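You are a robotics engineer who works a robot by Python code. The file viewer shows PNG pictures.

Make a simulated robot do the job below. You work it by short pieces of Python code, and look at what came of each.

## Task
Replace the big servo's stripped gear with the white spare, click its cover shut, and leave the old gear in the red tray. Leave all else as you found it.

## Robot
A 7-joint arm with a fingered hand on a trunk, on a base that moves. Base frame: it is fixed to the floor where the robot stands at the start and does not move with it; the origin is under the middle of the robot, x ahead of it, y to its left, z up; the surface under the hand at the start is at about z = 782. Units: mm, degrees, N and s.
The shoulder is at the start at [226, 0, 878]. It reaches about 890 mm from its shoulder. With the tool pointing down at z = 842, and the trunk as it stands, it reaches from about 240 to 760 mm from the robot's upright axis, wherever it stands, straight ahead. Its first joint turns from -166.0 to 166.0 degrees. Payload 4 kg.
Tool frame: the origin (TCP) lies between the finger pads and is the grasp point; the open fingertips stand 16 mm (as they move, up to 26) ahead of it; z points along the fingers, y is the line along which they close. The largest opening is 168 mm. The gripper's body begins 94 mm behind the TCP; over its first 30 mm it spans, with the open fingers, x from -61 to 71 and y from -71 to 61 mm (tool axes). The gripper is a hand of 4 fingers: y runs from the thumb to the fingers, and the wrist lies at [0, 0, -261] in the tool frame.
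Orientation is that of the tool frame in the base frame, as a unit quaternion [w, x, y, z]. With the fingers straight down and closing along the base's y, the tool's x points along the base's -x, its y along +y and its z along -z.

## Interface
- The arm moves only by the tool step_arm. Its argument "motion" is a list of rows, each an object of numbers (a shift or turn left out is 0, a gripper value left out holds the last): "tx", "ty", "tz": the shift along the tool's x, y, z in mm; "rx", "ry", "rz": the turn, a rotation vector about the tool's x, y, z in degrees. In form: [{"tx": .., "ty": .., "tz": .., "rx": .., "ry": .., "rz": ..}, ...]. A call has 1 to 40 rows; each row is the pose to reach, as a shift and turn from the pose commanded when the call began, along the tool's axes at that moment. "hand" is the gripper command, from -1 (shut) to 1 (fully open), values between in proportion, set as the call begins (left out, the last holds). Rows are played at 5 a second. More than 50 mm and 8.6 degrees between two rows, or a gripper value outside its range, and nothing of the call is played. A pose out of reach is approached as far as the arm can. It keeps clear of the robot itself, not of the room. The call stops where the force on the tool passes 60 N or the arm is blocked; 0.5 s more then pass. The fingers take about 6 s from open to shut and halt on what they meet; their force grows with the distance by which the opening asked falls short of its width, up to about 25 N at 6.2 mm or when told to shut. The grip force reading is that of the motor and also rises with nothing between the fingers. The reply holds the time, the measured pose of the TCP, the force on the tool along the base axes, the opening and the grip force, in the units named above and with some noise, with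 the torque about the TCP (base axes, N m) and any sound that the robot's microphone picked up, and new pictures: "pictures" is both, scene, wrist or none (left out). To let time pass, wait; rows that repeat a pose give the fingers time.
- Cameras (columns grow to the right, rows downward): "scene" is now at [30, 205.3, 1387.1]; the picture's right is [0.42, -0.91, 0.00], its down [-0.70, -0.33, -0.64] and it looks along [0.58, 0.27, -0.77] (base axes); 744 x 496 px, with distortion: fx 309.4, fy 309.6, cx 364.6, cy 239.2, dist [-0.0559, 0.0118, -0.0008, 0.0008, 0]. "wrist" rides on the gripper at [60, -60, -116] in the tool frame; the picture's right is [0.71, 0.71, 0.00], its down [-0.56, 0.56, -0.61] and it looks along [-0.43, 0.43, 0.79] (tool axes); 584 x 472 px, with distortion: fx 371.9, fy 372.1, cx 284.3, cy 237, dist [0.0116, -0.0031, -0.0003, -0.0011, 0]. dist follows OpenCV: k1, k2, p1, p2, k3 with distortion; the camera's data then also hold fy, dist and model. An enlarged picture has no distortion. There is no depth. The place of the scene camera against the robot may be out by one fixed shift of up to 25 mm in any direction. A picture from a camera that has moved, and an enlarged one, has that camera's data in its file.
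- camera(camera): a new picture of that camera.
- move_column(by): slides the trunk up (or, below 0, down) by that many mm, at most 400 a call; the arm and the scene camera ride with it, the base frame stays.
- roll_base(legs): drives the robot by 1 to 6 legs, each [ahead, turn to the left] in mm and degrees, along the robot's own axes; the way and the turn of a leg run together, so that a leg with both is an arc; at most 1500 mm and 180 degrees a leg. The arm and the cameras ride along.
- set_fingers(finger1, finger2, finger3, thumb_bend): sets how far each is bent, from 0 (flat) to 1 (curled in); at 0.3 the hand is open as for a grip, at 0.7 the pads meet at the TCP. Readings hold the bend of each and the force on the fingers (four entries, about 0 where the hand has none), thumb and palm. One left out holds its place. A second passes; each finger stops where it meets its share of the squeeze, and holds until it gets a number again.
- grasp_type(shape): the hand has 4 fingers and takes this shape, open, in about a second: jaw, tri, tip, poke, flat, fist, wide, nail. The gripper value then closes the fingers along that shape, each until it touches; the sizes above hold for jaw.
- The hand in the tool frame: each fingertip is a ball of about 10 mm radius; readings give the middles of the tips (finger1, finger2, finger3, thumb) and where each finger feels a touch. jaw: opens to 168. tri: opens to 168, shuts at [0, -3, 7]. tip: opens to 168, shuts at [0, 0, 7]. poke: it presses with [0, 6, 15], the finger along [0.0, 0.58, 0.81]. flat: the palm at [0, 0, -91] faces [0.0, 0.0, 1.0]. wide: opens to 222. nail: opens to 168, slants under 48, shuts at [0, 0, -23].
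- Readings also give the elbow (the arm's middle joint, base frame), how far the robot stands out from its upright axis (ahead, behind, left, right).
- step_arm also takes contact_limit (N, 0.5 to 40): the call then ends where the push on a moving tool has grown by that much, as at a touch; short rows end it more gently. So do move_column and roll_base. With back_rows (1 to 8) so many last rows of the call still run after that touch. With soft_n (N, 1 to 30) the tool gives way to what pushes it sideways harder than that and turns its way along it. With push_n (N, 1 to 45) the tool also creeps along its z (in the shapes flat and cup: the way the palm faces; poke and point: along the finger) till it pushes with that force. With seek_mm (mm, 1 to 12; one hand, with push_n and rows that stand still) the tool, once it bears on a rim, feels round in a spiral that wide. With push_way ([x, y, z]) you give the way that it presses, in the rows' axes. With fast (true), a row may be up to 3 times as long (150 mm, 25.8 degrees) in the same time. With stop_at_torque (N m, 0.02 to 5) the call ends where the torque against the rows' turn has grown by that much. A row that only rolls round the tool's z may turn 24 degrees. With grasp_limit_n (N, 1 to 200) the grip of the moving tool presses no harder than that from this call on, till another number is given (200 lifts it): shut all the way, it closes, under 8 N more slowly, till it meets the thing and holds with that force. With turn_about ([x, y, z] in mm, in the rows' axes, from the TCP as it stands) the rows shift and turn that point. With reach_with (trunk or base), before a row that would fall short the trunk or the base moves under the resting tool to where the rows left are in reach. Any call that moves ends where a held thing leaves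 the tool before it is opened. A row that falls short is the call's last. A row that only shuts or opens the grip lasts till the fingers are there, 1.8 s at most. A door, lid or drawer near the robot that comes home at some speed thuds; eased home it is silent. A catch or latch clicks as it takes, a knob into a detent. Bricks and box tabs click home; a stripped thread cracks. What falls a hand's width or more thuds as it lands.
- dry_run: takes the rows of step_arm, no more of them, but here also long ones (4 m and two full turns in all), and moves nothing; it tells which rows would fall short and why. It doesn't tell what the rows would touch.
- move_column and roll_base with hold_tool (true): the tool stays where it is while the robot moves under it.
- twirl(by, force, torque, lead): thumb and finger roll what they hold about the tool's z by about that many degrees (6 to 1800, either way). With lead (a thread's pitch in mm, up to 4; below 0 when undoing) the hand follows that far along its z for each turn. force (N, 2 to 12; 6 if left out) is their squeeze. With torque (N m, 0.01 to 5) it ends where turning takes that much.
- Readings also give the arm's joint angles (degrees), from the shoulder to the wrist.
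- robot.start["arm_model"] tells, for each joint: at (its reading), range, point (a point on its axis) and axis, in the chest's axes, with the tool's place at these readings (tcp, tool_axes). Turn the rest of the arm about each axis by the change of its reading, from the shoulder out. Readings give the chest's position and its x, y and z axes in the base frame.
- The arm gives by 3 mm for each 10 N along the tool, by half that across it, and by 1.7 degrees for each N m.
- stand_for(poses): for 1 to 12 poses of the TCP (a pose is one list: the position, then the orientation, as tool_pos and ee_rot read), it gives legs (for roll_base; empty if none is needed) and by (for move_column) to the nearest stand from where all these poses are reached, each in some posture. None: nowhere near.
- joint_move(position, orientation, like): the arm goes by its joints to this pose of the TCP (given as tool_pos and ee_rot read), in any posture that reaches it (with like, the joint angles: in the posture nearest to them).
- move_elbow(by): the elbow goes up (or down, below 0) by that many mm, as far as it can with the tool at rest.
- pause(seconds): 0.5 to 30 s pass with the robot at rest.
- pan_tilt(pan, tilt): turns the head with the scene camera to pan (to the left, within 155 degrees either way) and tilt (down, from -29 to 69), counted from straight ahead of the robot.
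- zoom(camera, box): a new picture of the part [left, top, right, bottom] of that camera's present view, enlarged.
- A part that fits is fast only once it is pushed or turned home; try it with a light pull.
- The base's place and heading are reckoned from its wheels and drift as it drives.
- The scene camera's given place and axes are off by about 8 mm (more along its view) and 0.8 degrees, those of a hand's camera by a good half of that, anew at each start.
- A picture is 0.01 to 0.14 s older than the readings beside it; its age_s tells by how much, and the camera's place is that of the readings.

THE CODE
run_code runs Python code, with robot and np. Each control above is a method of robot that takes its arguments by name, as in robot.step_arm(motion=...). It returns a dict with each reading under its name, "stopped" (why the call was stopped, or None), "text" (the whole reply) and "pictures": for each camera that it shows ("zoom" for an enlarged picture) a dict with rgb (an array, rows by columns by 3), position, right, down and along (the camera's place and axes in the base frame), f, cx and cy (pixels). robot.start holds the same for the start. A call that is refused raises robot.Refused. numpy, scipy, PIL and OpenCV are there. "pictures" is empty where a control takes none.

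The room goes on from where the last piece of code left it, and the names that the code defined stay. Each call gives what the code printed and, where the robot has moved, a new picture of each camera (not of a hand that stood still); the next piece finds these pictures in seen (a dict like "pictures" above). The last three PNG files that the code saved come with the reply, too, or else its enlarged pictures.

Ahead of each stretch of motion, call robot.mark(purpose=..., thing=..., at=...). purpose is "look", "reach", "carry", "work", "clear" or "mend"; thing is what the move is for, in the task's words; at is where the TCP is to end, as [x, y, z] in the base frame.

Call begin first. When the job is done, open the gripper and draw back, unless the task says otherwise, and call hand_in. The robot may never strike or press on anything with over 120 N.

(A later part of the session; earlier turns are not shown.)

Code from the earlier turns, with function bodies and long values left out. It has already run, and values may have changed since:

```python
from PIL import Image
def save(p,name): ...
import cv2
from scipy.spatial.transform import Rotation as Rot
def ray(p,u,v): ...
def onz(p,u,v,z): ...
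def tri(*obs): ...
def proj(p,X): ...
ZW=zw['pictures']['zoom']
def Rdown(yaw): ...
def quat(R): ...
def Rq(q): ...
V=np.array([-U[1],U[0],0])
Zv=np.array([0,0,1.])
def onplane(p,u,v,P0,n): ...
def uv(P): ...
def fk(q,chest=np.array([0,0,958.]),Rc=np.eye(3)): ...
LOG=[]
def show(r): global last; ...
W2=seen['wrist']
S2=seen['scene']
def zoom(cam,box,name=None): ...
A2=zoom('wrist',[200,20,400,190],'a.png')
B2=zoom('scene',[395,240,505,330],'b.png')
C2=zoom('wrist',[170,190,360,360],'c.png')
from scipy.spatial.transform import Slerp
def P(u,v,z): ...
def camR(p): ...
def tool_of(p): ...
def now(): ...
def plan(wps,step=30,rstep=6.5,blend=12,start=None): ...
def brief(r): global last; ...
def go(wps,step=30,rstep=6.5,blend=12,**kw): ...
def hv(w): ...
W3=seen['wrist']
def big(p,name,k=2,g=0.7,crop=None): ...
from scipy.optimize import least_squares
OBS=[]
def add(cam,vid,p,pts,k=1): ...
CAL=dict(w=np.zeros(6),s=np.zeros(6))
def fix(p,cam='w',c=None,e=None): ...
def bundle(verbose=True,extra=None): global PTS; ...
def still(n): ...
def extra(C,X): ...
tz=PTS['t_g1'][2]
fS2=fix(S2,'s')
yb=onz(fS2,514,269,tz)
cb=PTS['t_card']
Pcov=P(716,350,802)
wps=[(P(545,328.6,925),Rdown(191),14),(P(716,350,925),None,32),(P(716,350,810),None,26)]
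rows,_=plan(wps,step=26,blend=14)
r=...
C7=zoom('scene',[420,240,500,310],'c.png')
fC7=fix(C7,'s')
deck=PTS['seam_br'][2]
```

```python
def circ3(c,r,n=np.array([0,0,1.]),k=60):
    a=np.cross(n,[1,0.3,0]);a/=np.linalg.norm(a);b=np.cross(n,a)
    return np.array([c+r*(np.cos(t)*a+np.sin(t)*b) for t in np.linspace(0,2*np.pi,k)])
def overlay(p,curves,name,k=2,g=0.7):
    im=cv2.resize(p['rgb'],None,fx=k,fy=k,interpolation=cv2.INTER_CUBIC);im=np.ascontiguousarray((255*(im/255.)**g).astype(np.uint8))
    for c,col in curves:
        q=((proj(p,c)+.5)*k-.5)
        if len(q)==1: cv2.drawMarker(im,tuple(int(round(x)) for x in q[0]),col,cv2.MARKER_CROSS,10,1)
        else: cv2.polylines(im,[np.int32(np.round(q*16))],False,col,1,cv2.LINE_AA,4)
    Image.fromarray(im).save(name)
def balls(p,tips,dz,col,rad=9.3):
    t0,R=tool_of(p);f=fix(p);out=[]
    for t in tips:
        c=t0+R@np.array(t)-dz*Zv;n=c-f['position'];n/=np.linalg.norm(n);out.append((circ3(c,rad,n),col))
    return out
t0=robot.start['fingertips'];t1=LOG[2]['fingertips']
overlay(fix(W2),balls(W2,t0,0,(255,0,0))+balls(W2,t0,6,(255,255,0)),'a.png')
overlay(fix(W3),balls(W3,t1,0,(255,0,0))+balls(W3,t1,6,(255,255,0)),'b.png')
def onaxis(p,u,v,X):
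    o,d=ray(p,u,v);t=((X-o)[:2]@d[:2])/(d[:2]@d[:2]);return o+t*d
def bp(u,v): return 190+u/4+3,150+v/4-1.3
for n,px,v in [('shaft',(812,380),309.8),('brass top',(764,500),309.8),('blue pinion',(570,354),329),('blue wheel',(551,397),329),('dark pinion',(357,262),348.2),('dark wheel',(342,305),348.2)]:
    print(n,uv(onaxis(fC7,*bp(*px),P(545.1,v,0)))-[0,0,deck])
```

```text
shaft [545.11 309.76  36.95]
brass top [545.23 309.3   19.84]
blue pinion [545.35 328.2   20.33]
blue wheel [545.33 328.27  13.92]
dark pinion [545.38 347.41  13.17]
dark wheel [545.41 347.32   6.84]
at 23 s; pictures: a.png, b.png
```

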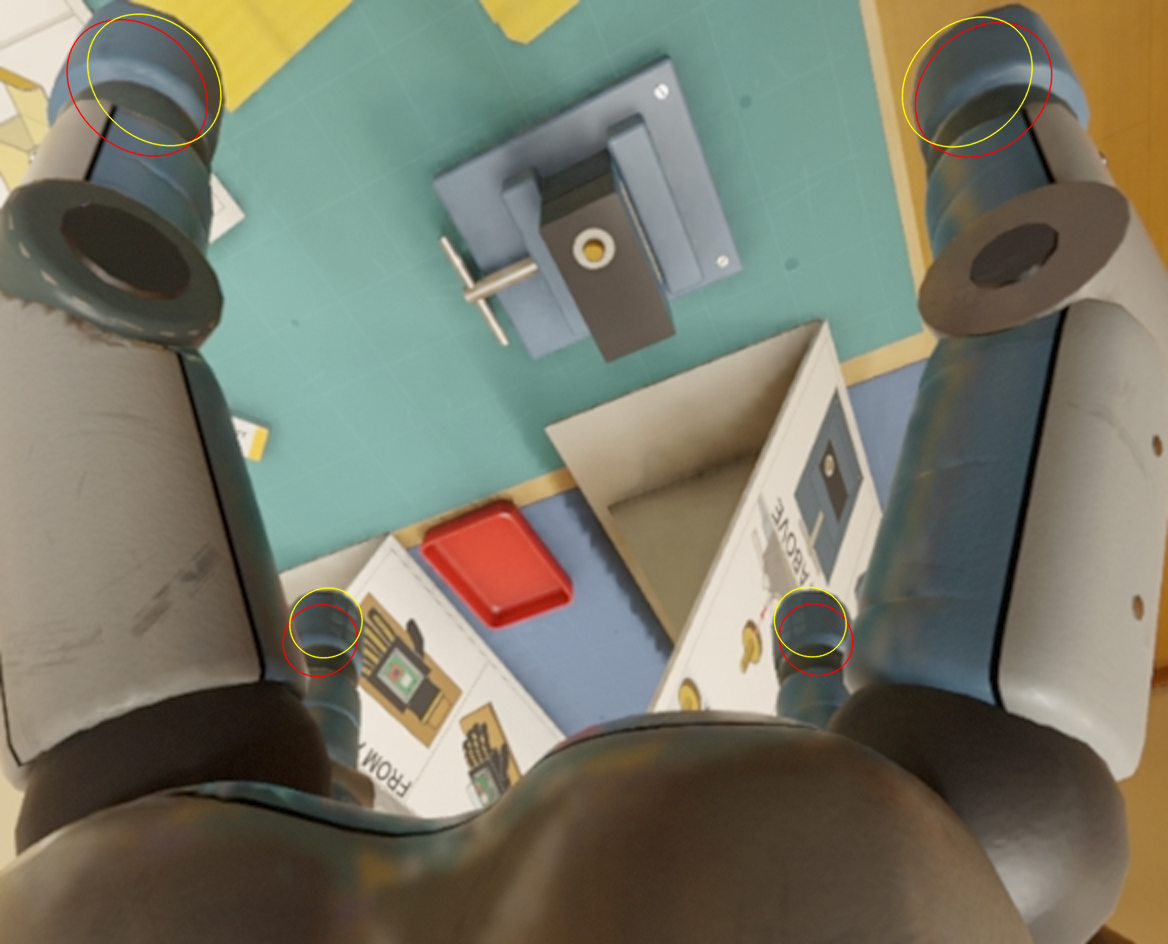

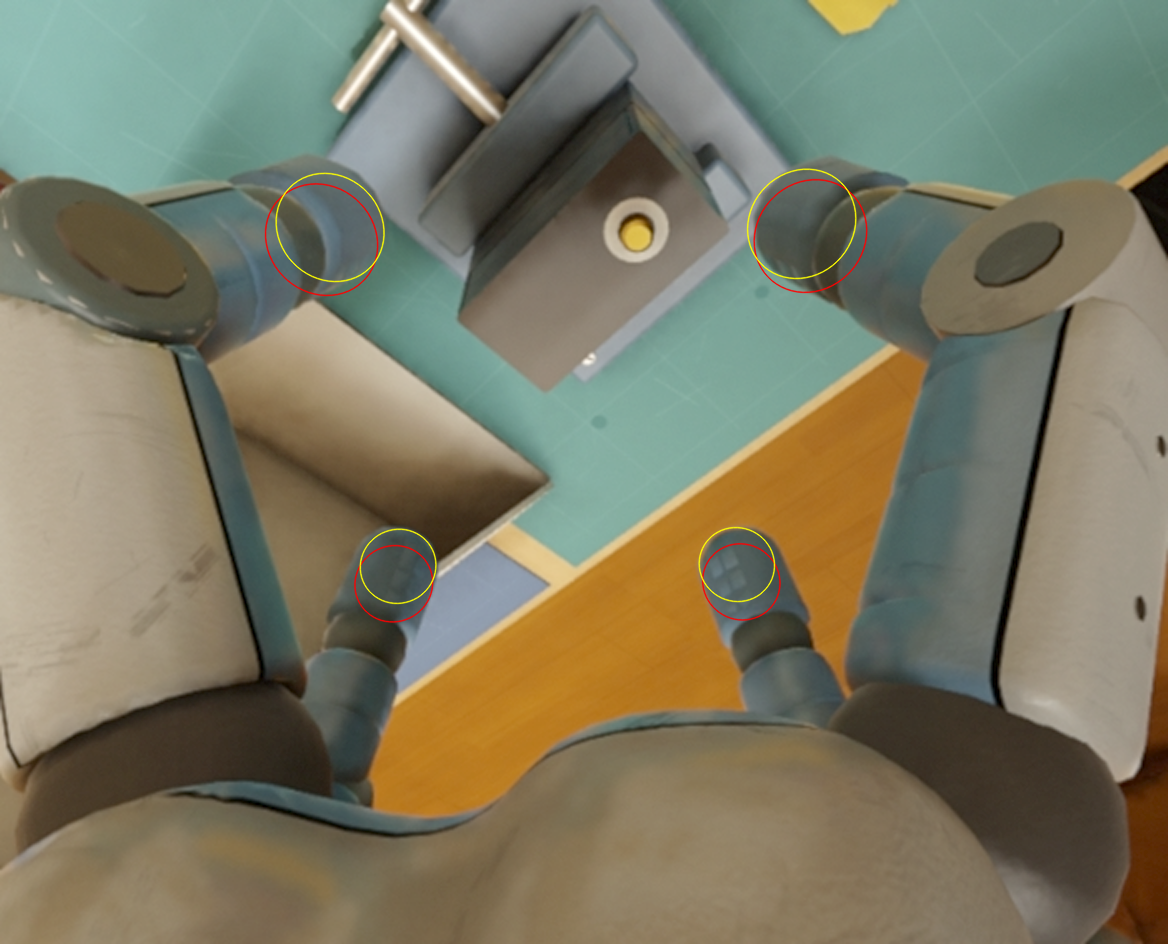

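```python
TZ=[782.3,0.5];bundle(['shaft','seam_br'],extra)
CMD=[P(715.8,351.4,799.8),Rdown(191.1)]
Pcov=CMD[0].copy();Rcov=CMD[1].copy()
ERR=[]
def meas(r):
    p,R=now();R2=Rq(r['ee_rot'])
    return .6*p+.4*np.array(r['tool_pos']),Rot.from_matrix([R,R2]).mean().as_matrix()
def report(r):
    brief(r);p,R=meas(r)
    e=np.r_[uv(p-CMD[0]),uv(np.degrees(Rot.from_matrix(R@CMD[1].T).as_rotvec()))];ERR.append(e)
    print(' cmd',uv(CMD[0]),'meas-cmd',e)
    return r
def go(wps,step=30,rstep=6.5,blend=12,hold=0,**kw):
    rows,poses=plan(wps,step,rstep,blend,start=tuple(CMD))
    r=robot.step_arm(motion=rows+[rows[-1]]*hold,**kw)
    if r['stopped'] is None: CMD[:]=poses[-1]
    else:
        p,R=meas(r);ps=[tuple(CMD)]+poses;best=None
        for a,b in zip(ps[:-1],ps[1:]):
            d=b[0]-a[0];t=np.clip((p-a[0])@d/max(d@d,1e-9),0,1);x=a[0]+t*d
            if best is None or np.linalg.norm(x-p)<best[0]: best=(np.linalg.norm(x-p),x,Slerp([0,1],Rot.from_matrix([a[1],b[1]]))(t).as_matrix())
        CMD[:]=best[1:]
    return report(r)
def grip(h,n=1,**kw): return report(robot.step_arm(motion=still(n),hand=h,**kw))
robot.mark(purpose='clear',thing="big servo's cover",at=list(Pcov+50*Zv))
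r=grip(hv(88))
robot.mark(purpose='reach',thing="brass output gear",at=list(P(545.2,309.8,884)))
r=go([(Pcov+50*Zv,None,18)],step=18)
r=go([(P(690,345,922),Rdown(180)),(P(570,315,925),Rdown(148)),(P(545.2,309.8,915),Rdown(146))],step=26,blend=14,hand=hv(36),hold=1)
W8=robot.camera(camera='wrist')['pictures']['wrist']
B8=zoom('wrist',[170,90,400,290]);big(B8,'a.png')
C8=zoom('scene',[410,230,510,310],'c.png')
```

```text
w [  0.47   1.71 -13.41  -0.45  -0.     0.24] +- [0.67 0.81 0.86 0.11 0.18 0.24] 
s [12.88 16.37 -3.63  0.03 -0.08 -0.47] +- [3.59 3.26 2.41 0.22 0.28 0.26] 
z [782.18 876.29] [0.5  0.76] rms 0.7903904595635746
  outlier w 2 c_fl [2.6  0.38]
  outlier w 3 t_g1 [-3.34 -0.47]
seam_br [563.83 291.36 845.31] [0.37 0.4  0.95]
shaft [545.21 309.76 882.15] [0.36 0.35 0.85]
t 25.9 stopped None | uvz cam [715.47 351.25 799.09] read [715.33 352.38 800.5 ] yaw -168.90 z-axis [ 0.08 -0.02]
 F(uvz) [-0.87  0.26  0.4 ] M [-0.01, 0.02, -0.01] w 88.5 g 0.1 ff [0.0, 0.0, 0.0, 0.0, 0.0, 0.0] bend [0.49, 0.49, 0.49, 0.49]
 tips [[54.2, -0.4, 6.4], [-0.8, 52.5, 6.8], [-53.6, -0.6, 6.8], [0.3, -54.7, 7.1]] 
 q [-0.7, -16.7, 38.0, 93.4, 0.0, 48.6, -143.3] elbow [ 526.78  207.45 1224.8 ] chest z 1038.7
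 > mean force: [-0.05, -0.26, 0.34]
 > joints allow a turn about the tool's z of: [330.0, -30.0]
 cmd [715.8 351.4 799.8] meas-cmd [-0.38  0.3  -0.14  0.03 -0.   -0.07]
t 27.2 stopped None | uvz cam [715.25 350.33 849.37] read [716.83 352.21 848.3 ] yaw -168.97 z-axis [0.13 0.01]
 F(uvz) [-0.38  0.17 -0.8 ] M [0.01, 0.03, -0.02] w 88.4 g 0.1 ff [0.0, 0.0, 0.1, 0.0, 0.0, 0.0] bend [0.49, 0.49, 0.49, 0.49]
 tips [[54.2, -0.4, 6.4], [-0.8, 52.5, 6.8], [-53.6, -0.6, 6.8], [0.3, -54.7, 7.1]] 
 q [-0.6, -16.7, 32.3, 91.8, 0.1, 55.9, -143.3] elbow [ 511.56  195.28 1240.  ] chest z 1038.7
 > joints allow a turn about the tool's z of: [330.0, -30.0]
 cmd [715.8 351.4 849.8] meas-cmd [ 0.08 -0.32 -0.86  0.05 -0.03 -0.11]
t 29.8 stopped None | uvz cam [546.5  309.41 914.06] read [546.29 311.44 914.4 ] yaw 145.85 z-axis [ 0.09 -0.16]
 F(uvz) [ 0.5 -0.6  0.1] M [-0.02, 0.01, 0.01] w 35.9 g 0.0 ff [0.0, 0.1, 0.0, 0.0, 0.0, 0.0] bend [0.62, 0.62, 0.62, 0.61]
 tips [[27.4, 0.3, 6.8], [0.3, 26.0, 6.1], [-28.1, 0.2, 6.1], [0.7, -27.6, 6.7]] 
 q [-9.7, -17.4, -6.1, 129.6, 0.1, 56.4, -88.4] elbow [ 367.87  120.47 1302.7 ] chest z 1038.7
 > joints allow a turn about the tool's z of: [280.0, -90.0]
 cmd [545.2 309.8 915. ] meas-cmd [ 1.22  0.43 -0.81 -0.14 -0.06 -0.18]
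at 30 s; pictures: scene, wrist, a.png, c.png
```

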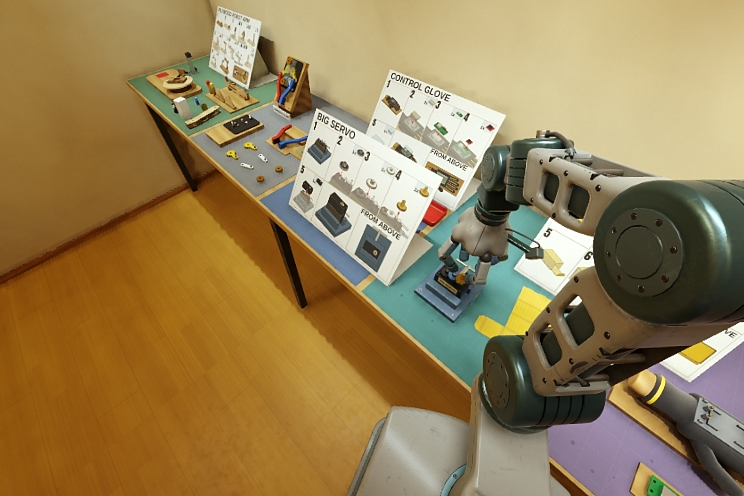

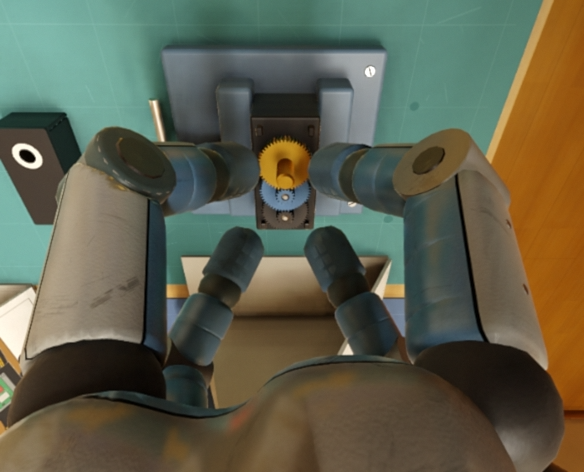

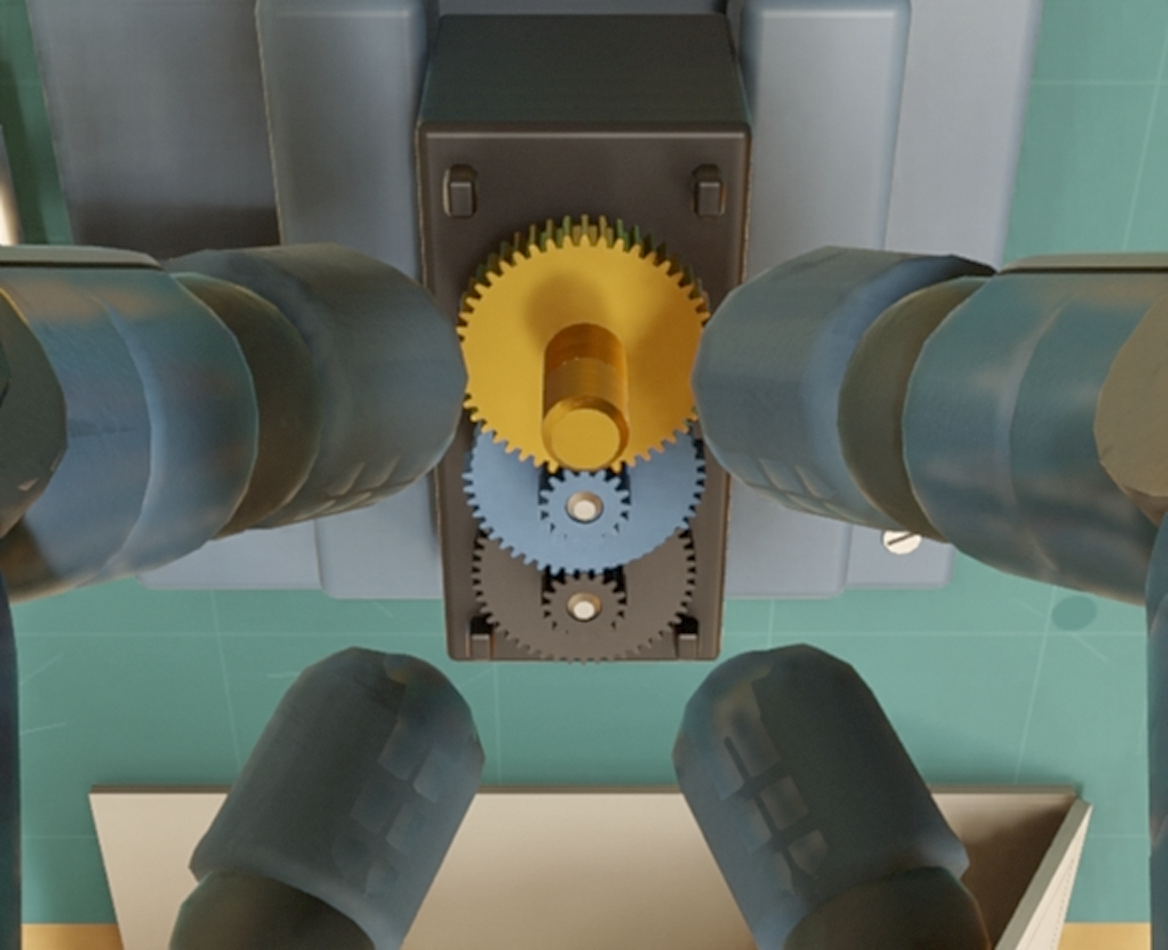

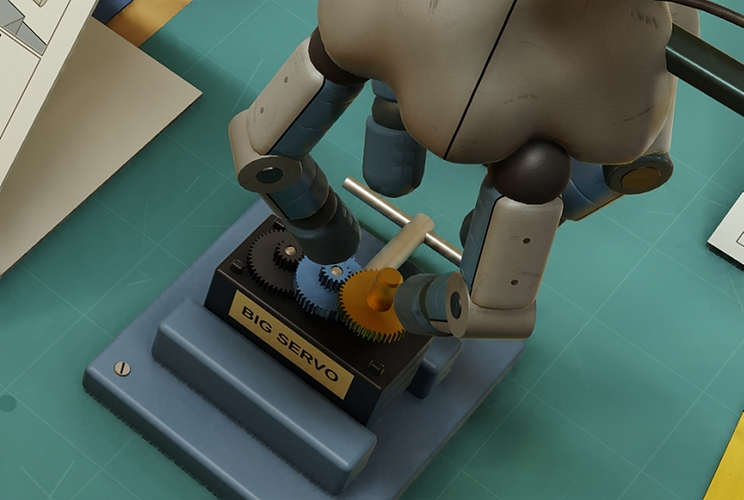

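```python
import inspect
def bundle(verbose=True,extra=None):
    global PTS,VE
    names=sorted({o[3] for o in OBS});views=sorted({(o[0],o[1]) for o in OBS})
    X0=[]
    for n in names:
        ob=[(o[2],o[4],o[5]) for o in OBS if o[3]==n]
        X0.append(PTS[n] if n in PTS else onz(*ob[0],782 if n.startswith('t_') else 850))
    pre=[]
    for cam,vid,p,n,u,v in OBS:
        R=camR(p);o,d=ray(p,u,v);dc=R.T@d
        pre.append((cam=='s',views.index((cam,vid)),names.index(n),o,R,dc[:2]/dc[2],min(p['f'],1500)/0.7))
    iss,vi,ni,O,RR,XY,Wt=[np.array([a[k] for a in pre]) for k in range(7)]
    nv=len(views)
    def res(x):
        C=x[:12].reshape(2,6);E=x[14:14+6*nv].reshape(nv,6);X=x[14+6*nv:].reshape(-1,3)
        c=C[iss.astype(int)];e=E[vi]
        o=O+np.einsum('nij,nj->ni',RR,c[:,:3])+e[:,:3]
        R=Rot.from_rotvec(np.radians(e[:,3:])).as_matrix()@RR@Rot.from_rotvec(np.radians(c[:,3:])).as_matrix()
        d=np.einsum('nji,nj->ni',R,X[ni]-o)
        out=[((d[:,:2]/d[:,2:]-XY)*Wt[:,None]).ravel(),C[0]/[4,4,8,.4,.4,.4],C[1]/[15,15,18,.6,.6,.6],(E/[.5,.5,.5,.06,.06,.06]).ravel(),[(x[12]-TZ[0])/TZ[1]]]
        out.append([(X[i,2]-x[12])/(1.0 if 'card' in n else .1) for i,n in enumerate(names) if n.startswith('t_')])
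        out.append([(X[i,2]-x[13])/.3 for i,n in enumerate(names) if n.startswith('c_')])
        if extra: out.append(extra(C,dict(zip(names,X))))
        return np.concatenate(out)
    s=least_squares(res,np.r_[CAL['w'],CAL['s'],782,876,np.zeros(6*nv),np.ravel(X0)],loss='soft_l1',f_scale=2)
    sd=np.sqrt(np.diag(np.linalg.pinv(s.jac.T@s.jac)))
    CAL['w']=s.x[:6];CAL['s']=s.x[6:12];PTS=dict(zip(names,s.x[14+6*nv:].reshape(-1,3)));VE=dict(zip(views,s.x[14:14+6*nv].reshape(nv,6)))
    print('w',CAL['w'],'+-',sd[:6],'\ns',CAL['s'],'\nz',s.x[12:14],'rms',np.sqrt(np.mean(s.fun[:2*len(OBS)]**2)))
    for o,e in zip(OBS,s.fun[:2*len(OBS)].reshape(-1,2)):
        if np.abs(e).max()>2.5: print('  outlier',o[0],o[1],o[3],e)
    if verbose:
        for i,n in enumerate(names):
            if verbose is True or n in verbose: print(n,uv(PTS[n]),sd[14+6*nv+3*i:][:3])
add('w',8,B8,dict(shaft=(585,436),seam_br=(417,122),seam_fr=(752,122),scrL=(901.5,538),t_s2=(1075,612),t_g2=(1044,633),t_g4=(770,634),t_g5=(496,635),t_g1=(1131,82),t_card=(1093,803),t_cardb=(90,792)),2)
add('w',8,W8,dict(scrR=(370,71.5),t_s1=(414.5,106)))
OBS[:]=[o for o in OBS if not(o[1]==8 and o[3]=='t_g1')]
bundle(['shaft','seam_br','seam_fr','c_ring'],extra)
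print(VE[('w',8)],'tool',uv(tool_of(W8)[0]+VE[('w',8)][:3]))
f8=fix(B8,e=VE[('w',8)])
for n,px,v in [('shaft',(585,436),309.8),('brass',(585.5,358),309.8),('blue pinion',(584.5,506),329),('dark pinion',(584,606),348.2)]:
    print(n,uv(onaxis(f8,px[0]/2-.25,px[1]/2-.25,P(545.2,v,0))))
```

```text
w [  0.57   1.9  -13.63  -0.47  -0.04   0.25] +- [0.76 0.88 0.95 0.12 0.2  0.27] 
s [12.61 17.48 -5.23  0.15 -0.08 -0.49] 
z [782.26 876.71] rms 0.7790398731175047
  outlier w 3 t_g1 [-3.15 -0.69]
c_ring [545.28 309.65 876.62] [0.38 0.37 0.81]
seam_br [564.04 291.2  845.74] [0.42 0.43 0.91]
seam_fr [526.77 290.49 846.58] [0.43 0.44 0.98]
shaft [545.38 309.68 882.69] [0.38 0.38 0.86]
[-0.35  0.8  -0.41  0.    0.01 -0.05] tool [546.3  310.26 913.65]
shaft [545.37 309.8  882.58]
brass [545.27 309.8  865.57]
blue pinion [545.25 329.   865.32]
dark pinion [545.17 348.2  858.33]
at 30 s; pictures: none, as the robot has not moved
```

```python
CMD[0]=CMD[0]+P(0.8,0.3,-0.8)
BR=P(545.3,309.7,0)
r=go([(BR+883.3*Zv,None)],step=10,hold=1)
W9=robot.camera(camera='wrist')['pictures']['wrist']
B9=zoom('wrist',[170,110,400,310])
def gearcurves(c,col=(255,0,0)):
    return [(circ3(BR+882.7*Zv,3.5),col),(circ3(BR+865.6*Zv,15),col),(circ3(P(545.2,329,865.4),2.3),col)]
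overlay(fix(B9),gearcurves(0)+balls(B9,r['fingertips'],0,(255,255,0)),'a.png')
```

```text
t 31.2 stopped None | uvz cam [544.63 308.91 884.17] read [544.99 309.34 883.2 ] yaw 145.92 z-axis [-0.07 -0.09]
 F(uvz) [0.4  0.54 0.6 ] M [-0.02, -0.01, 0.0] w 35.9 g 0.0 ff [0.0, 0.0, 0.1, 0.1, 0.0, 0.0] bend [0.62, 0.62, 0.62, 0.61]
 tips [[27.4, 0.3, 6.8], [0.3, 26.0, 6.1], [-28.1, 0.2, 6.1], [0.7, -27.6, 6.7]] 
 q [-9.6, -17.6, -2.5, 132.9, 0.0, 49.8, -88.3] elbow [ 381.25  131.45 1301.2 ] chest z 1038.7
 > joints allow a turn about the tool's z of: [280.0, -90.0]
 cmd [545.3 309.7 883.3] meas-cmd [-0.52 -0.62  0.48 -0.01  0.11 -0.07]
at 31 s; pictures: scene, wrist, a.png
```

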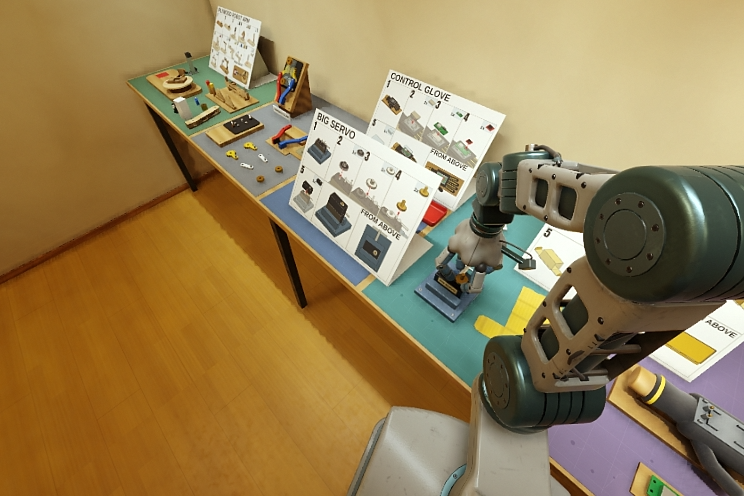

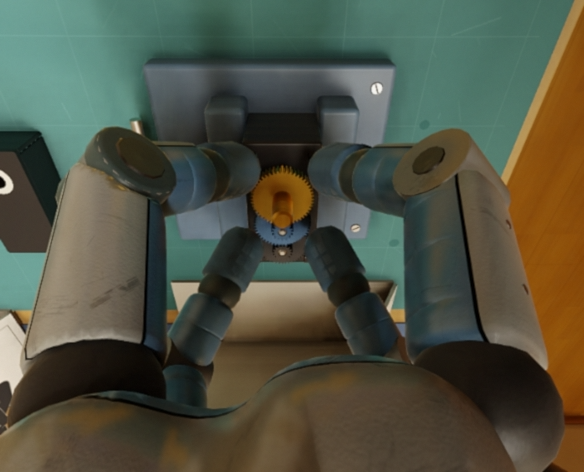

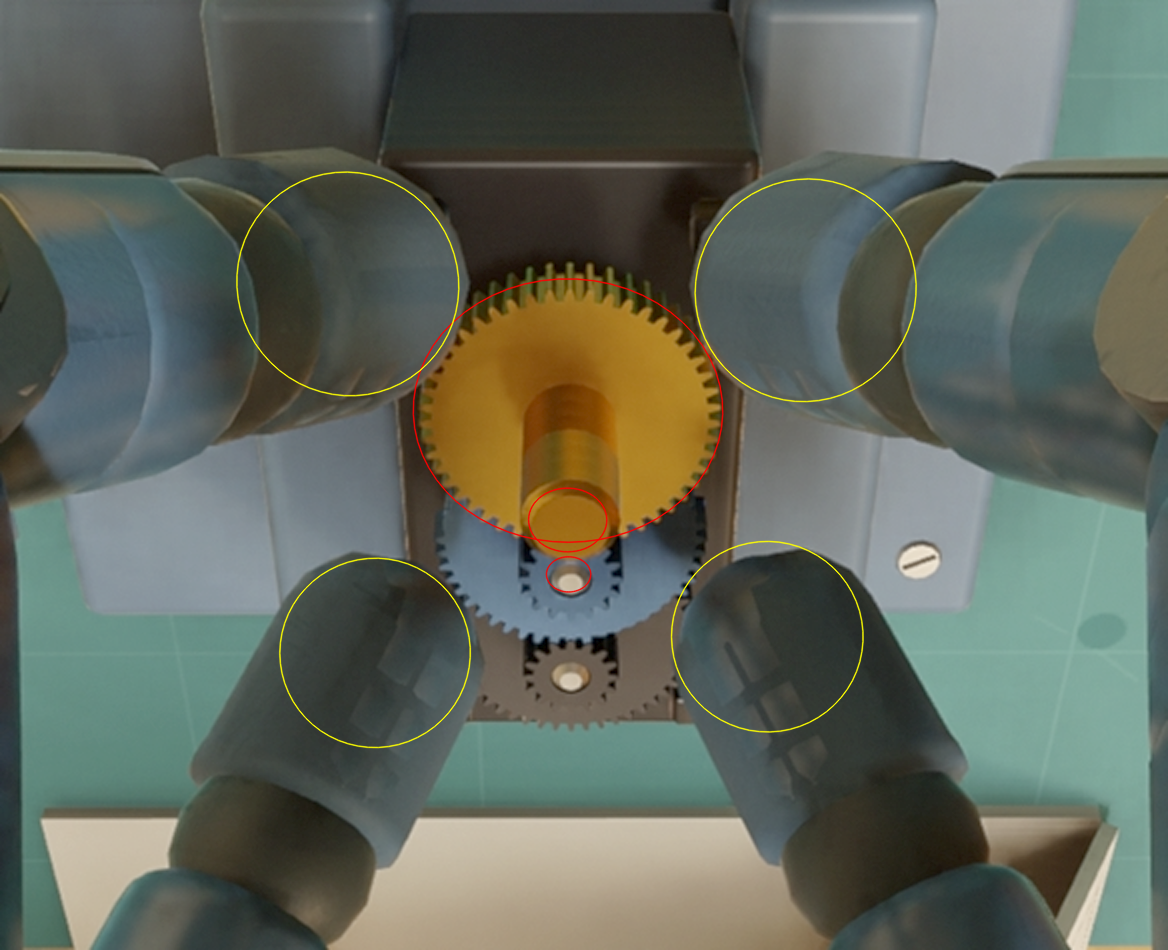

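```python
CMD[0]=CMD[0]-P(0.7,0.35,-0.6)
r=go([(BR+883.3*Zv,None)],step=10,hold=6,hand=-1,grasp_limit_n=10)
W10=robot.camera(camera='wrist')['pictures']['wrist']
B10=zoom('wrist',[170,110,400,310]);big(B10,'a.png')
C10=zoom('scene',[410,230,510,310],'c.png')
```

```text
t 34.2 stopped None | uvz cam [544.99 308.69 884.31] read [545.27 309.19 883.3 ] yaw 145.90 z-axis [-0.05 -0.13]
 F(uvz) [ 0.42 -1.6   1.  ] M [-0.05, 0.02, -0.02] w 1.9 g 10.4 ff [13.3, 9.1, 8.7, 0.1, 12.0, 0.1] bend [0.69, 0.69, 0.69, 0.7]
 tips [[9.4, 0.2, 7.0], [-0.3, 11.9, 6.1], [-12.5, 0.2, 7.5], [0.0, -11.2, 6.9]] 
 q [-9.6, -17.6, -2.4, 132.8, 0.1, 49.8, -88.3] elbow [ 381.25  131.45 1301.2 ] chest z 1038.7
 > mean force: [0.38, -1.33, 1.42]
 > touch: [[5.3, -0.3, 9.0], [-0.7, 4.6, 7.6], [-5.2, -0.4, 6.6], [0.5, -4.5, 7.0]]
 > joints allow a turn about the tool's z of: [280.0, -90.0]
 cmd [545.3 309.7 883.3] meas-cmd [-0.2  -0.81  0.61 -0.14  0.06 -0.07]
at 34 s; pictures: scene, wrist, a.png, c.png
```

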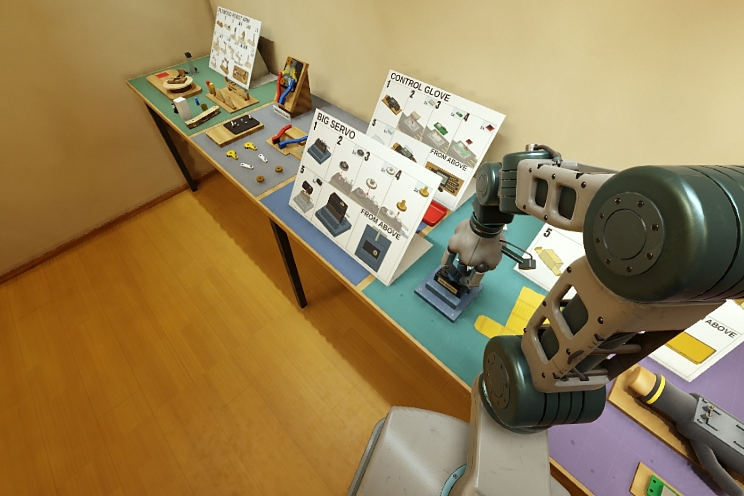

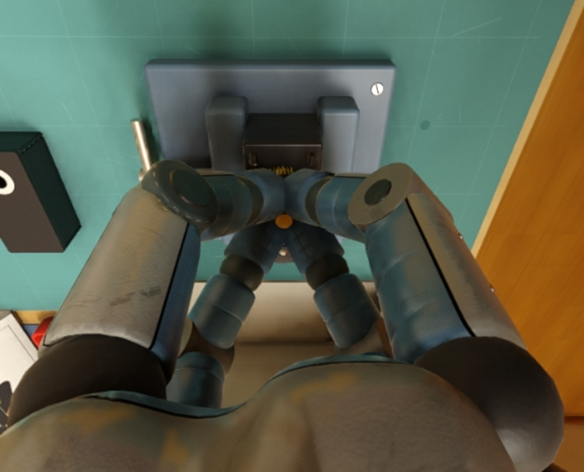

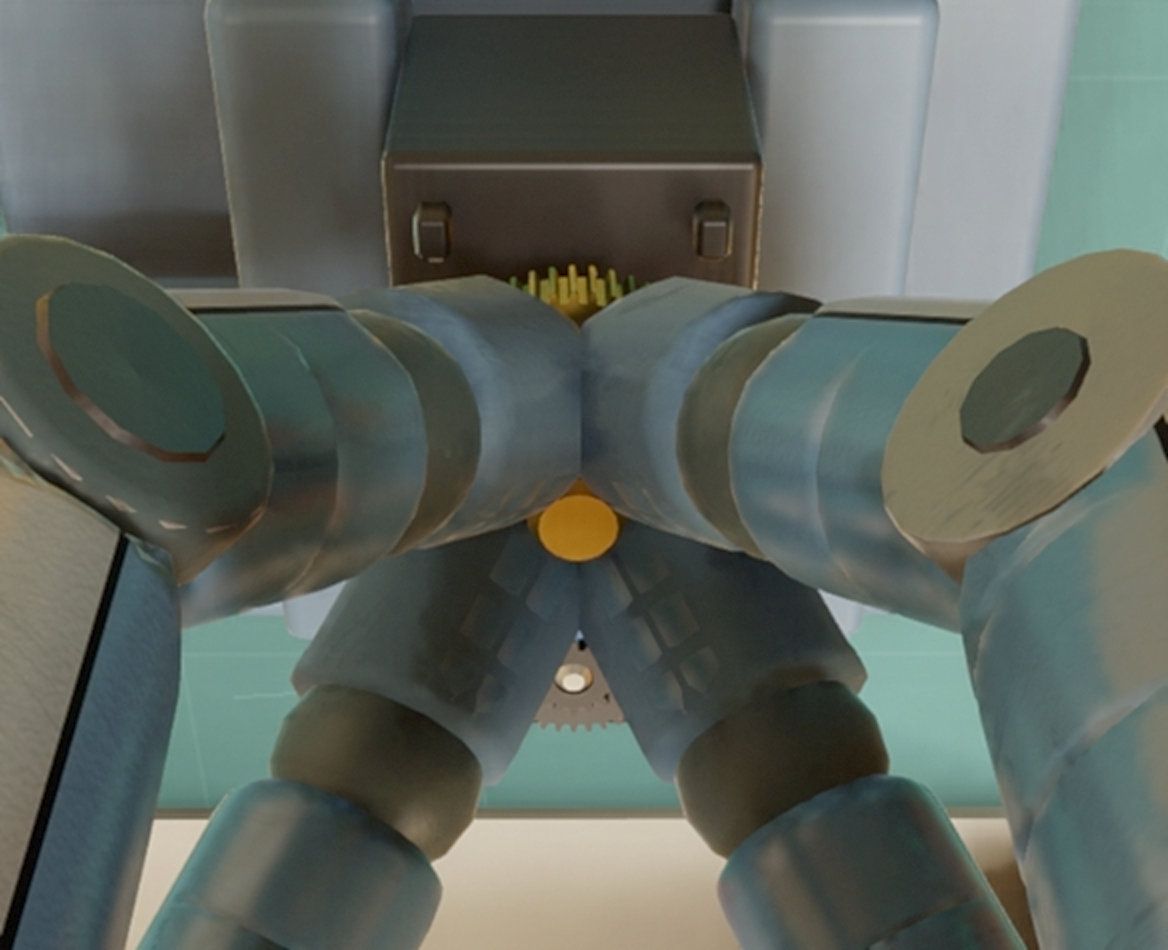

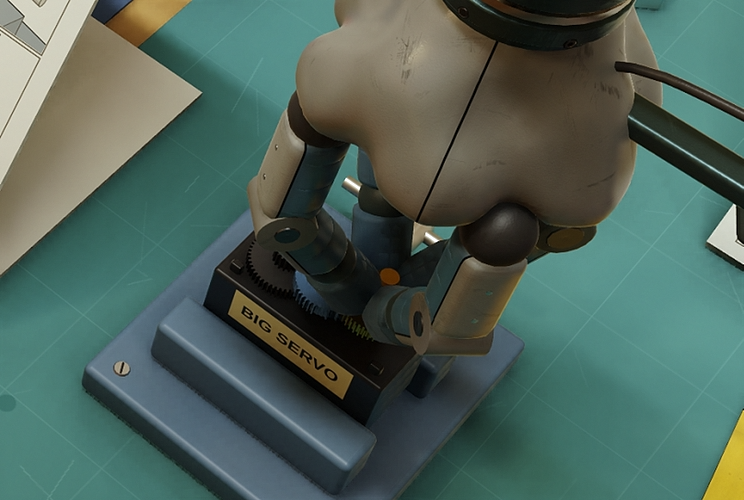

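```python
Pbr=P(665,240,805.5)
robot.mark(purpose='carry',thing="brass output gear",at=list(Pbr))
r=go([(BR+912*Zv,None)],step=5,hold=1)
W11=robot.camera(camera='wrist')['pictures']['wrist']
B11=zoom('wrist',[170,110,400,310]);big(B11,'a.png')
C11=zoom('scene',[410,230,510,310],'c.png')
```

```text
t 36.1 stopped None | uvz cam [544.51 308.31 910.47] read [544.34 310.78 910.9 ] yaw 145.89 z-axis [-0.06 -0.15]
 F(uvz) [-0.23 -1.28  0.3 ] M [-0.01, -0.02, 0.0] w 1.9 g 10.0 ff [10.7, 9.2, 9.3, 0.0, 11.1, 0.1] bend [0.69, 0.69, 0.69, 0.7]
 tips [[10.1, 0.3, 8.0], [-0.3, 11.9, 6.1], [-12.5, 0.2, 7.5], [0.0, -11.2, 6.9]] 
 q [-9.5, -17.7, -5.9, 130.1, 0.0, 55.9, -88.2] elbow [ 367.95  122.59 1300.7 ] chest z 1038.7
 > touch: [[4.1, 0.0, 7.3], [0.4, 4.3, 6.5], [-4.7, 0.2, 7.1], [-0.1, -3.4, 7.0]]
 > joints allow a turn about the tool's z of: [280.0, -90.0]
 cmd [545.3 309.7 912. ] meas-cmd [-0.86 -0.4  -1.36 -0.04  0.1  -0.08]
at 36 s; pictures: scene, wrist, a.png, c.png
```

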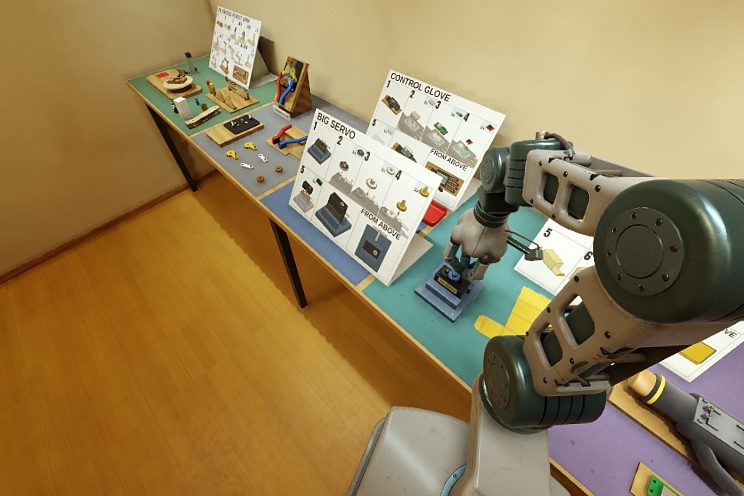

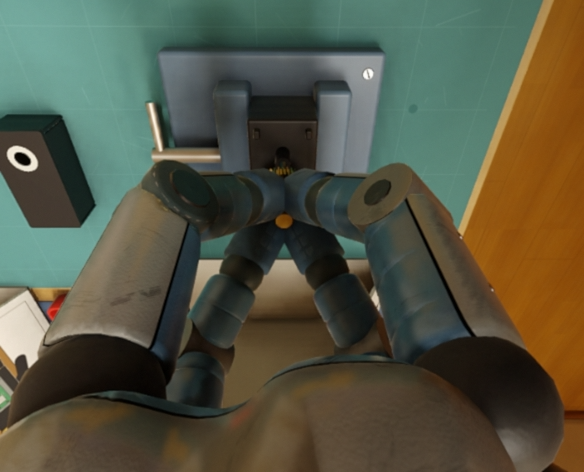

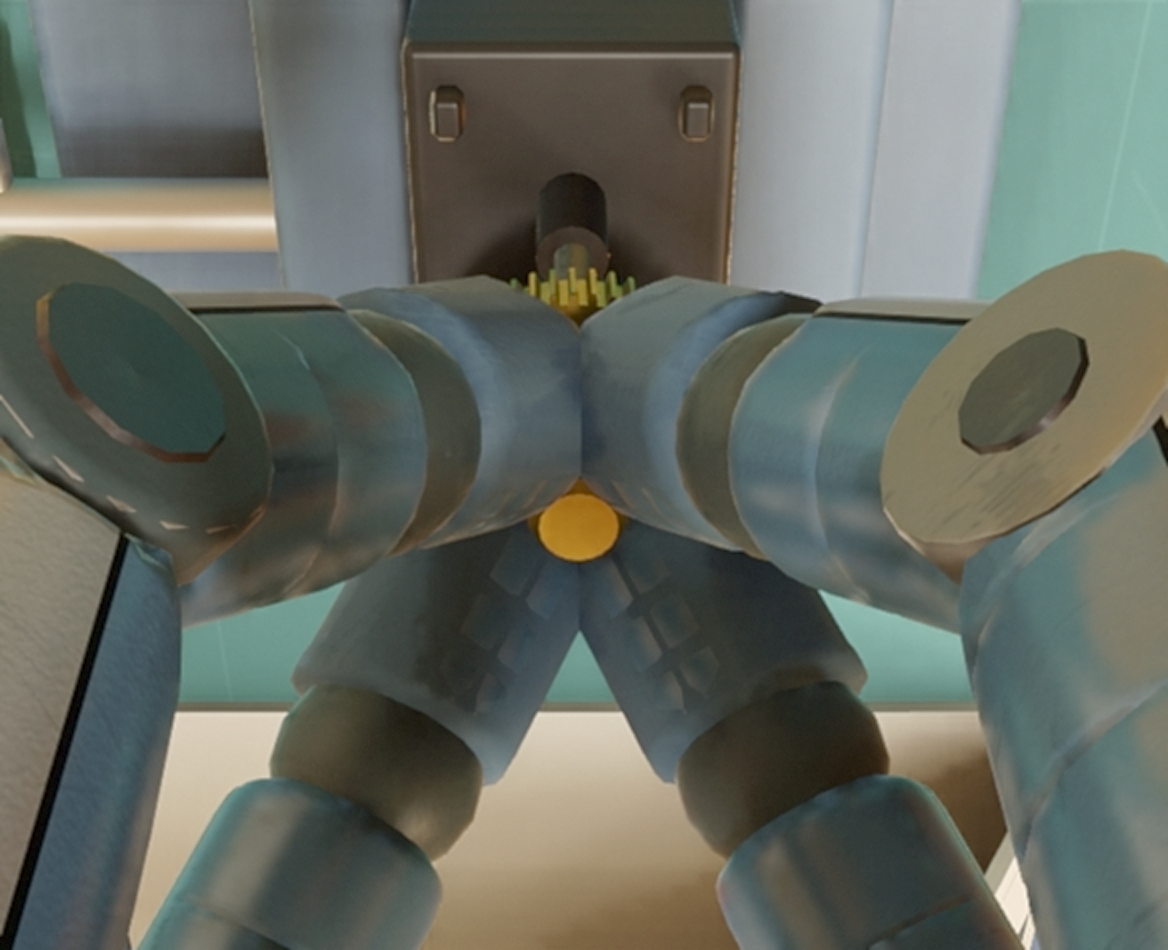

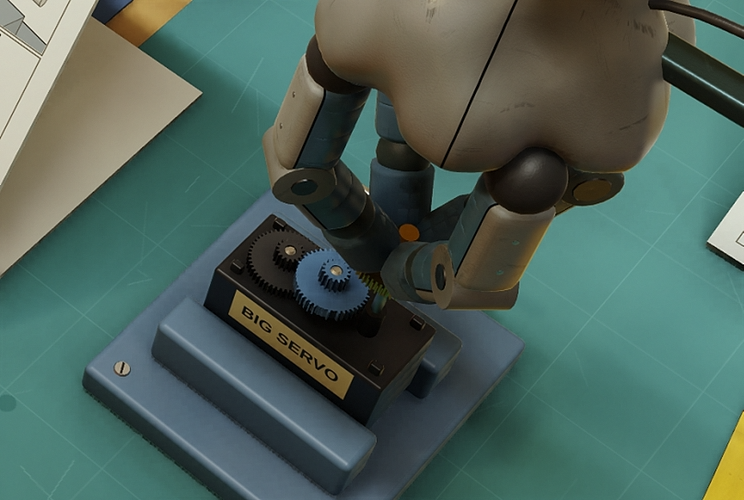

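```python
CMD[0]=CMD[0]-P(0.3,0.4,0)
r=go([(P(575,292,916),None),(P(665,240,880),None),(P(665,240,811),None,22)],step=28,blend=14)
if r['stopped'] is None:
    r=go([(P(665,240,801),None)],step=1.5,contact_limit=2.5)
W12=robot.camera(camera='wrist')['pictures']['wrist']
B12=zoom('wrist',[170,110,400,310]);big(B12,'a.png')
C12=zoom('scene',[420,240,500,310]);big(C12,'c.png',k=4,crop=[190,150,470,390])
```

```text
t 38.8 stopped None | uvz cam [664.3  240.39 810.33] read [663.87 240.88 810.1 ] yaw 145.94 z-axis [ 0.04 -0.12]
 F(uvz) [ 0.18 -0.13 -0.7 ] M [0.02, 0.02, 0.03] w 2.0 g 10.2 ff [11.0, 8.9, 9.7, 0.0, 11.1, 0.0] bend [0.69, 0.69, 0.69, 0.7]
 tips [[9.7, -0.7, 6.8], [-0.6, 12.2, 6.7], [-11.5, 0.5, 5.2], [0.0, -11.2, 6.9]] 
 q [4.1, -13.7, 19.7, 121.9, 0.0, 38.5, -105.8] elbow [ 484.32  140.47 1272.9 ] chest z 1038.7
 > touch: [[4.2, -0.2, 8.5], [0.0, 5.2, 7.3], [-5.7, 0.1, 6.3], [0.1, -3.9, 6.1]]
 > joints allow a turn about the tool's z of: [300.0, -70.0]
 cmd [665. 240. 811.] meas-cmd [-0.87  0.58 -0.76 -0.02  0.05 -0.06]
t 40.7 stopped stopped in row 7: the force on the tool changed by as much as was asked; the commanded pose now lies on the row's line, as far along as the tool got | uvz cam [664.69 240.62 806.19] read [664.5  241.58 804.9 ] yaw 145.93 z-axis [-0.1  -0.14]
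 F(uvz) [-0.48 -0.42  1.1 ] M [0.01, 0.0, 0.01] w 2.0 g 10.2 ff [13.0, 9.2, 9.8, 0.1, 11.1, 0.0] bend [0.7, 0.69, 0.69, 0.71]
 tips [[9.7, -0.7, 6.8], [-0.2, 10.9, 7.4], [-11.5, 0.5, 5.2], [0.0, -11.2, 6.9]] 
 q [4.2, -13.7, 20.5, 122.0, 0.1, 37.6, -105.9] elbow [ 488.01  138.98 1268.8 ] chest z 1038.7
 > touch: [[4.0, 0.2, 8.7], [-0.3, 5.2, 7.0], [-5.1, -0.2, 6.7], [0.6, -4.2, 7.3]]
 > joints allow a turn about the tool's z of: [300.0, -70.0]
 > stopped in row 7: the force on the tool changed by as much as was asked; the commanded pose now lies on the row's line, as far along as the tool got
 cmd [665.   240.   805.67] meas-cmd [-0.38  1.    0.   -0.03  0.12 -0.06]
at 41 s; pictures: scene, wrist, a.png, c.png
```

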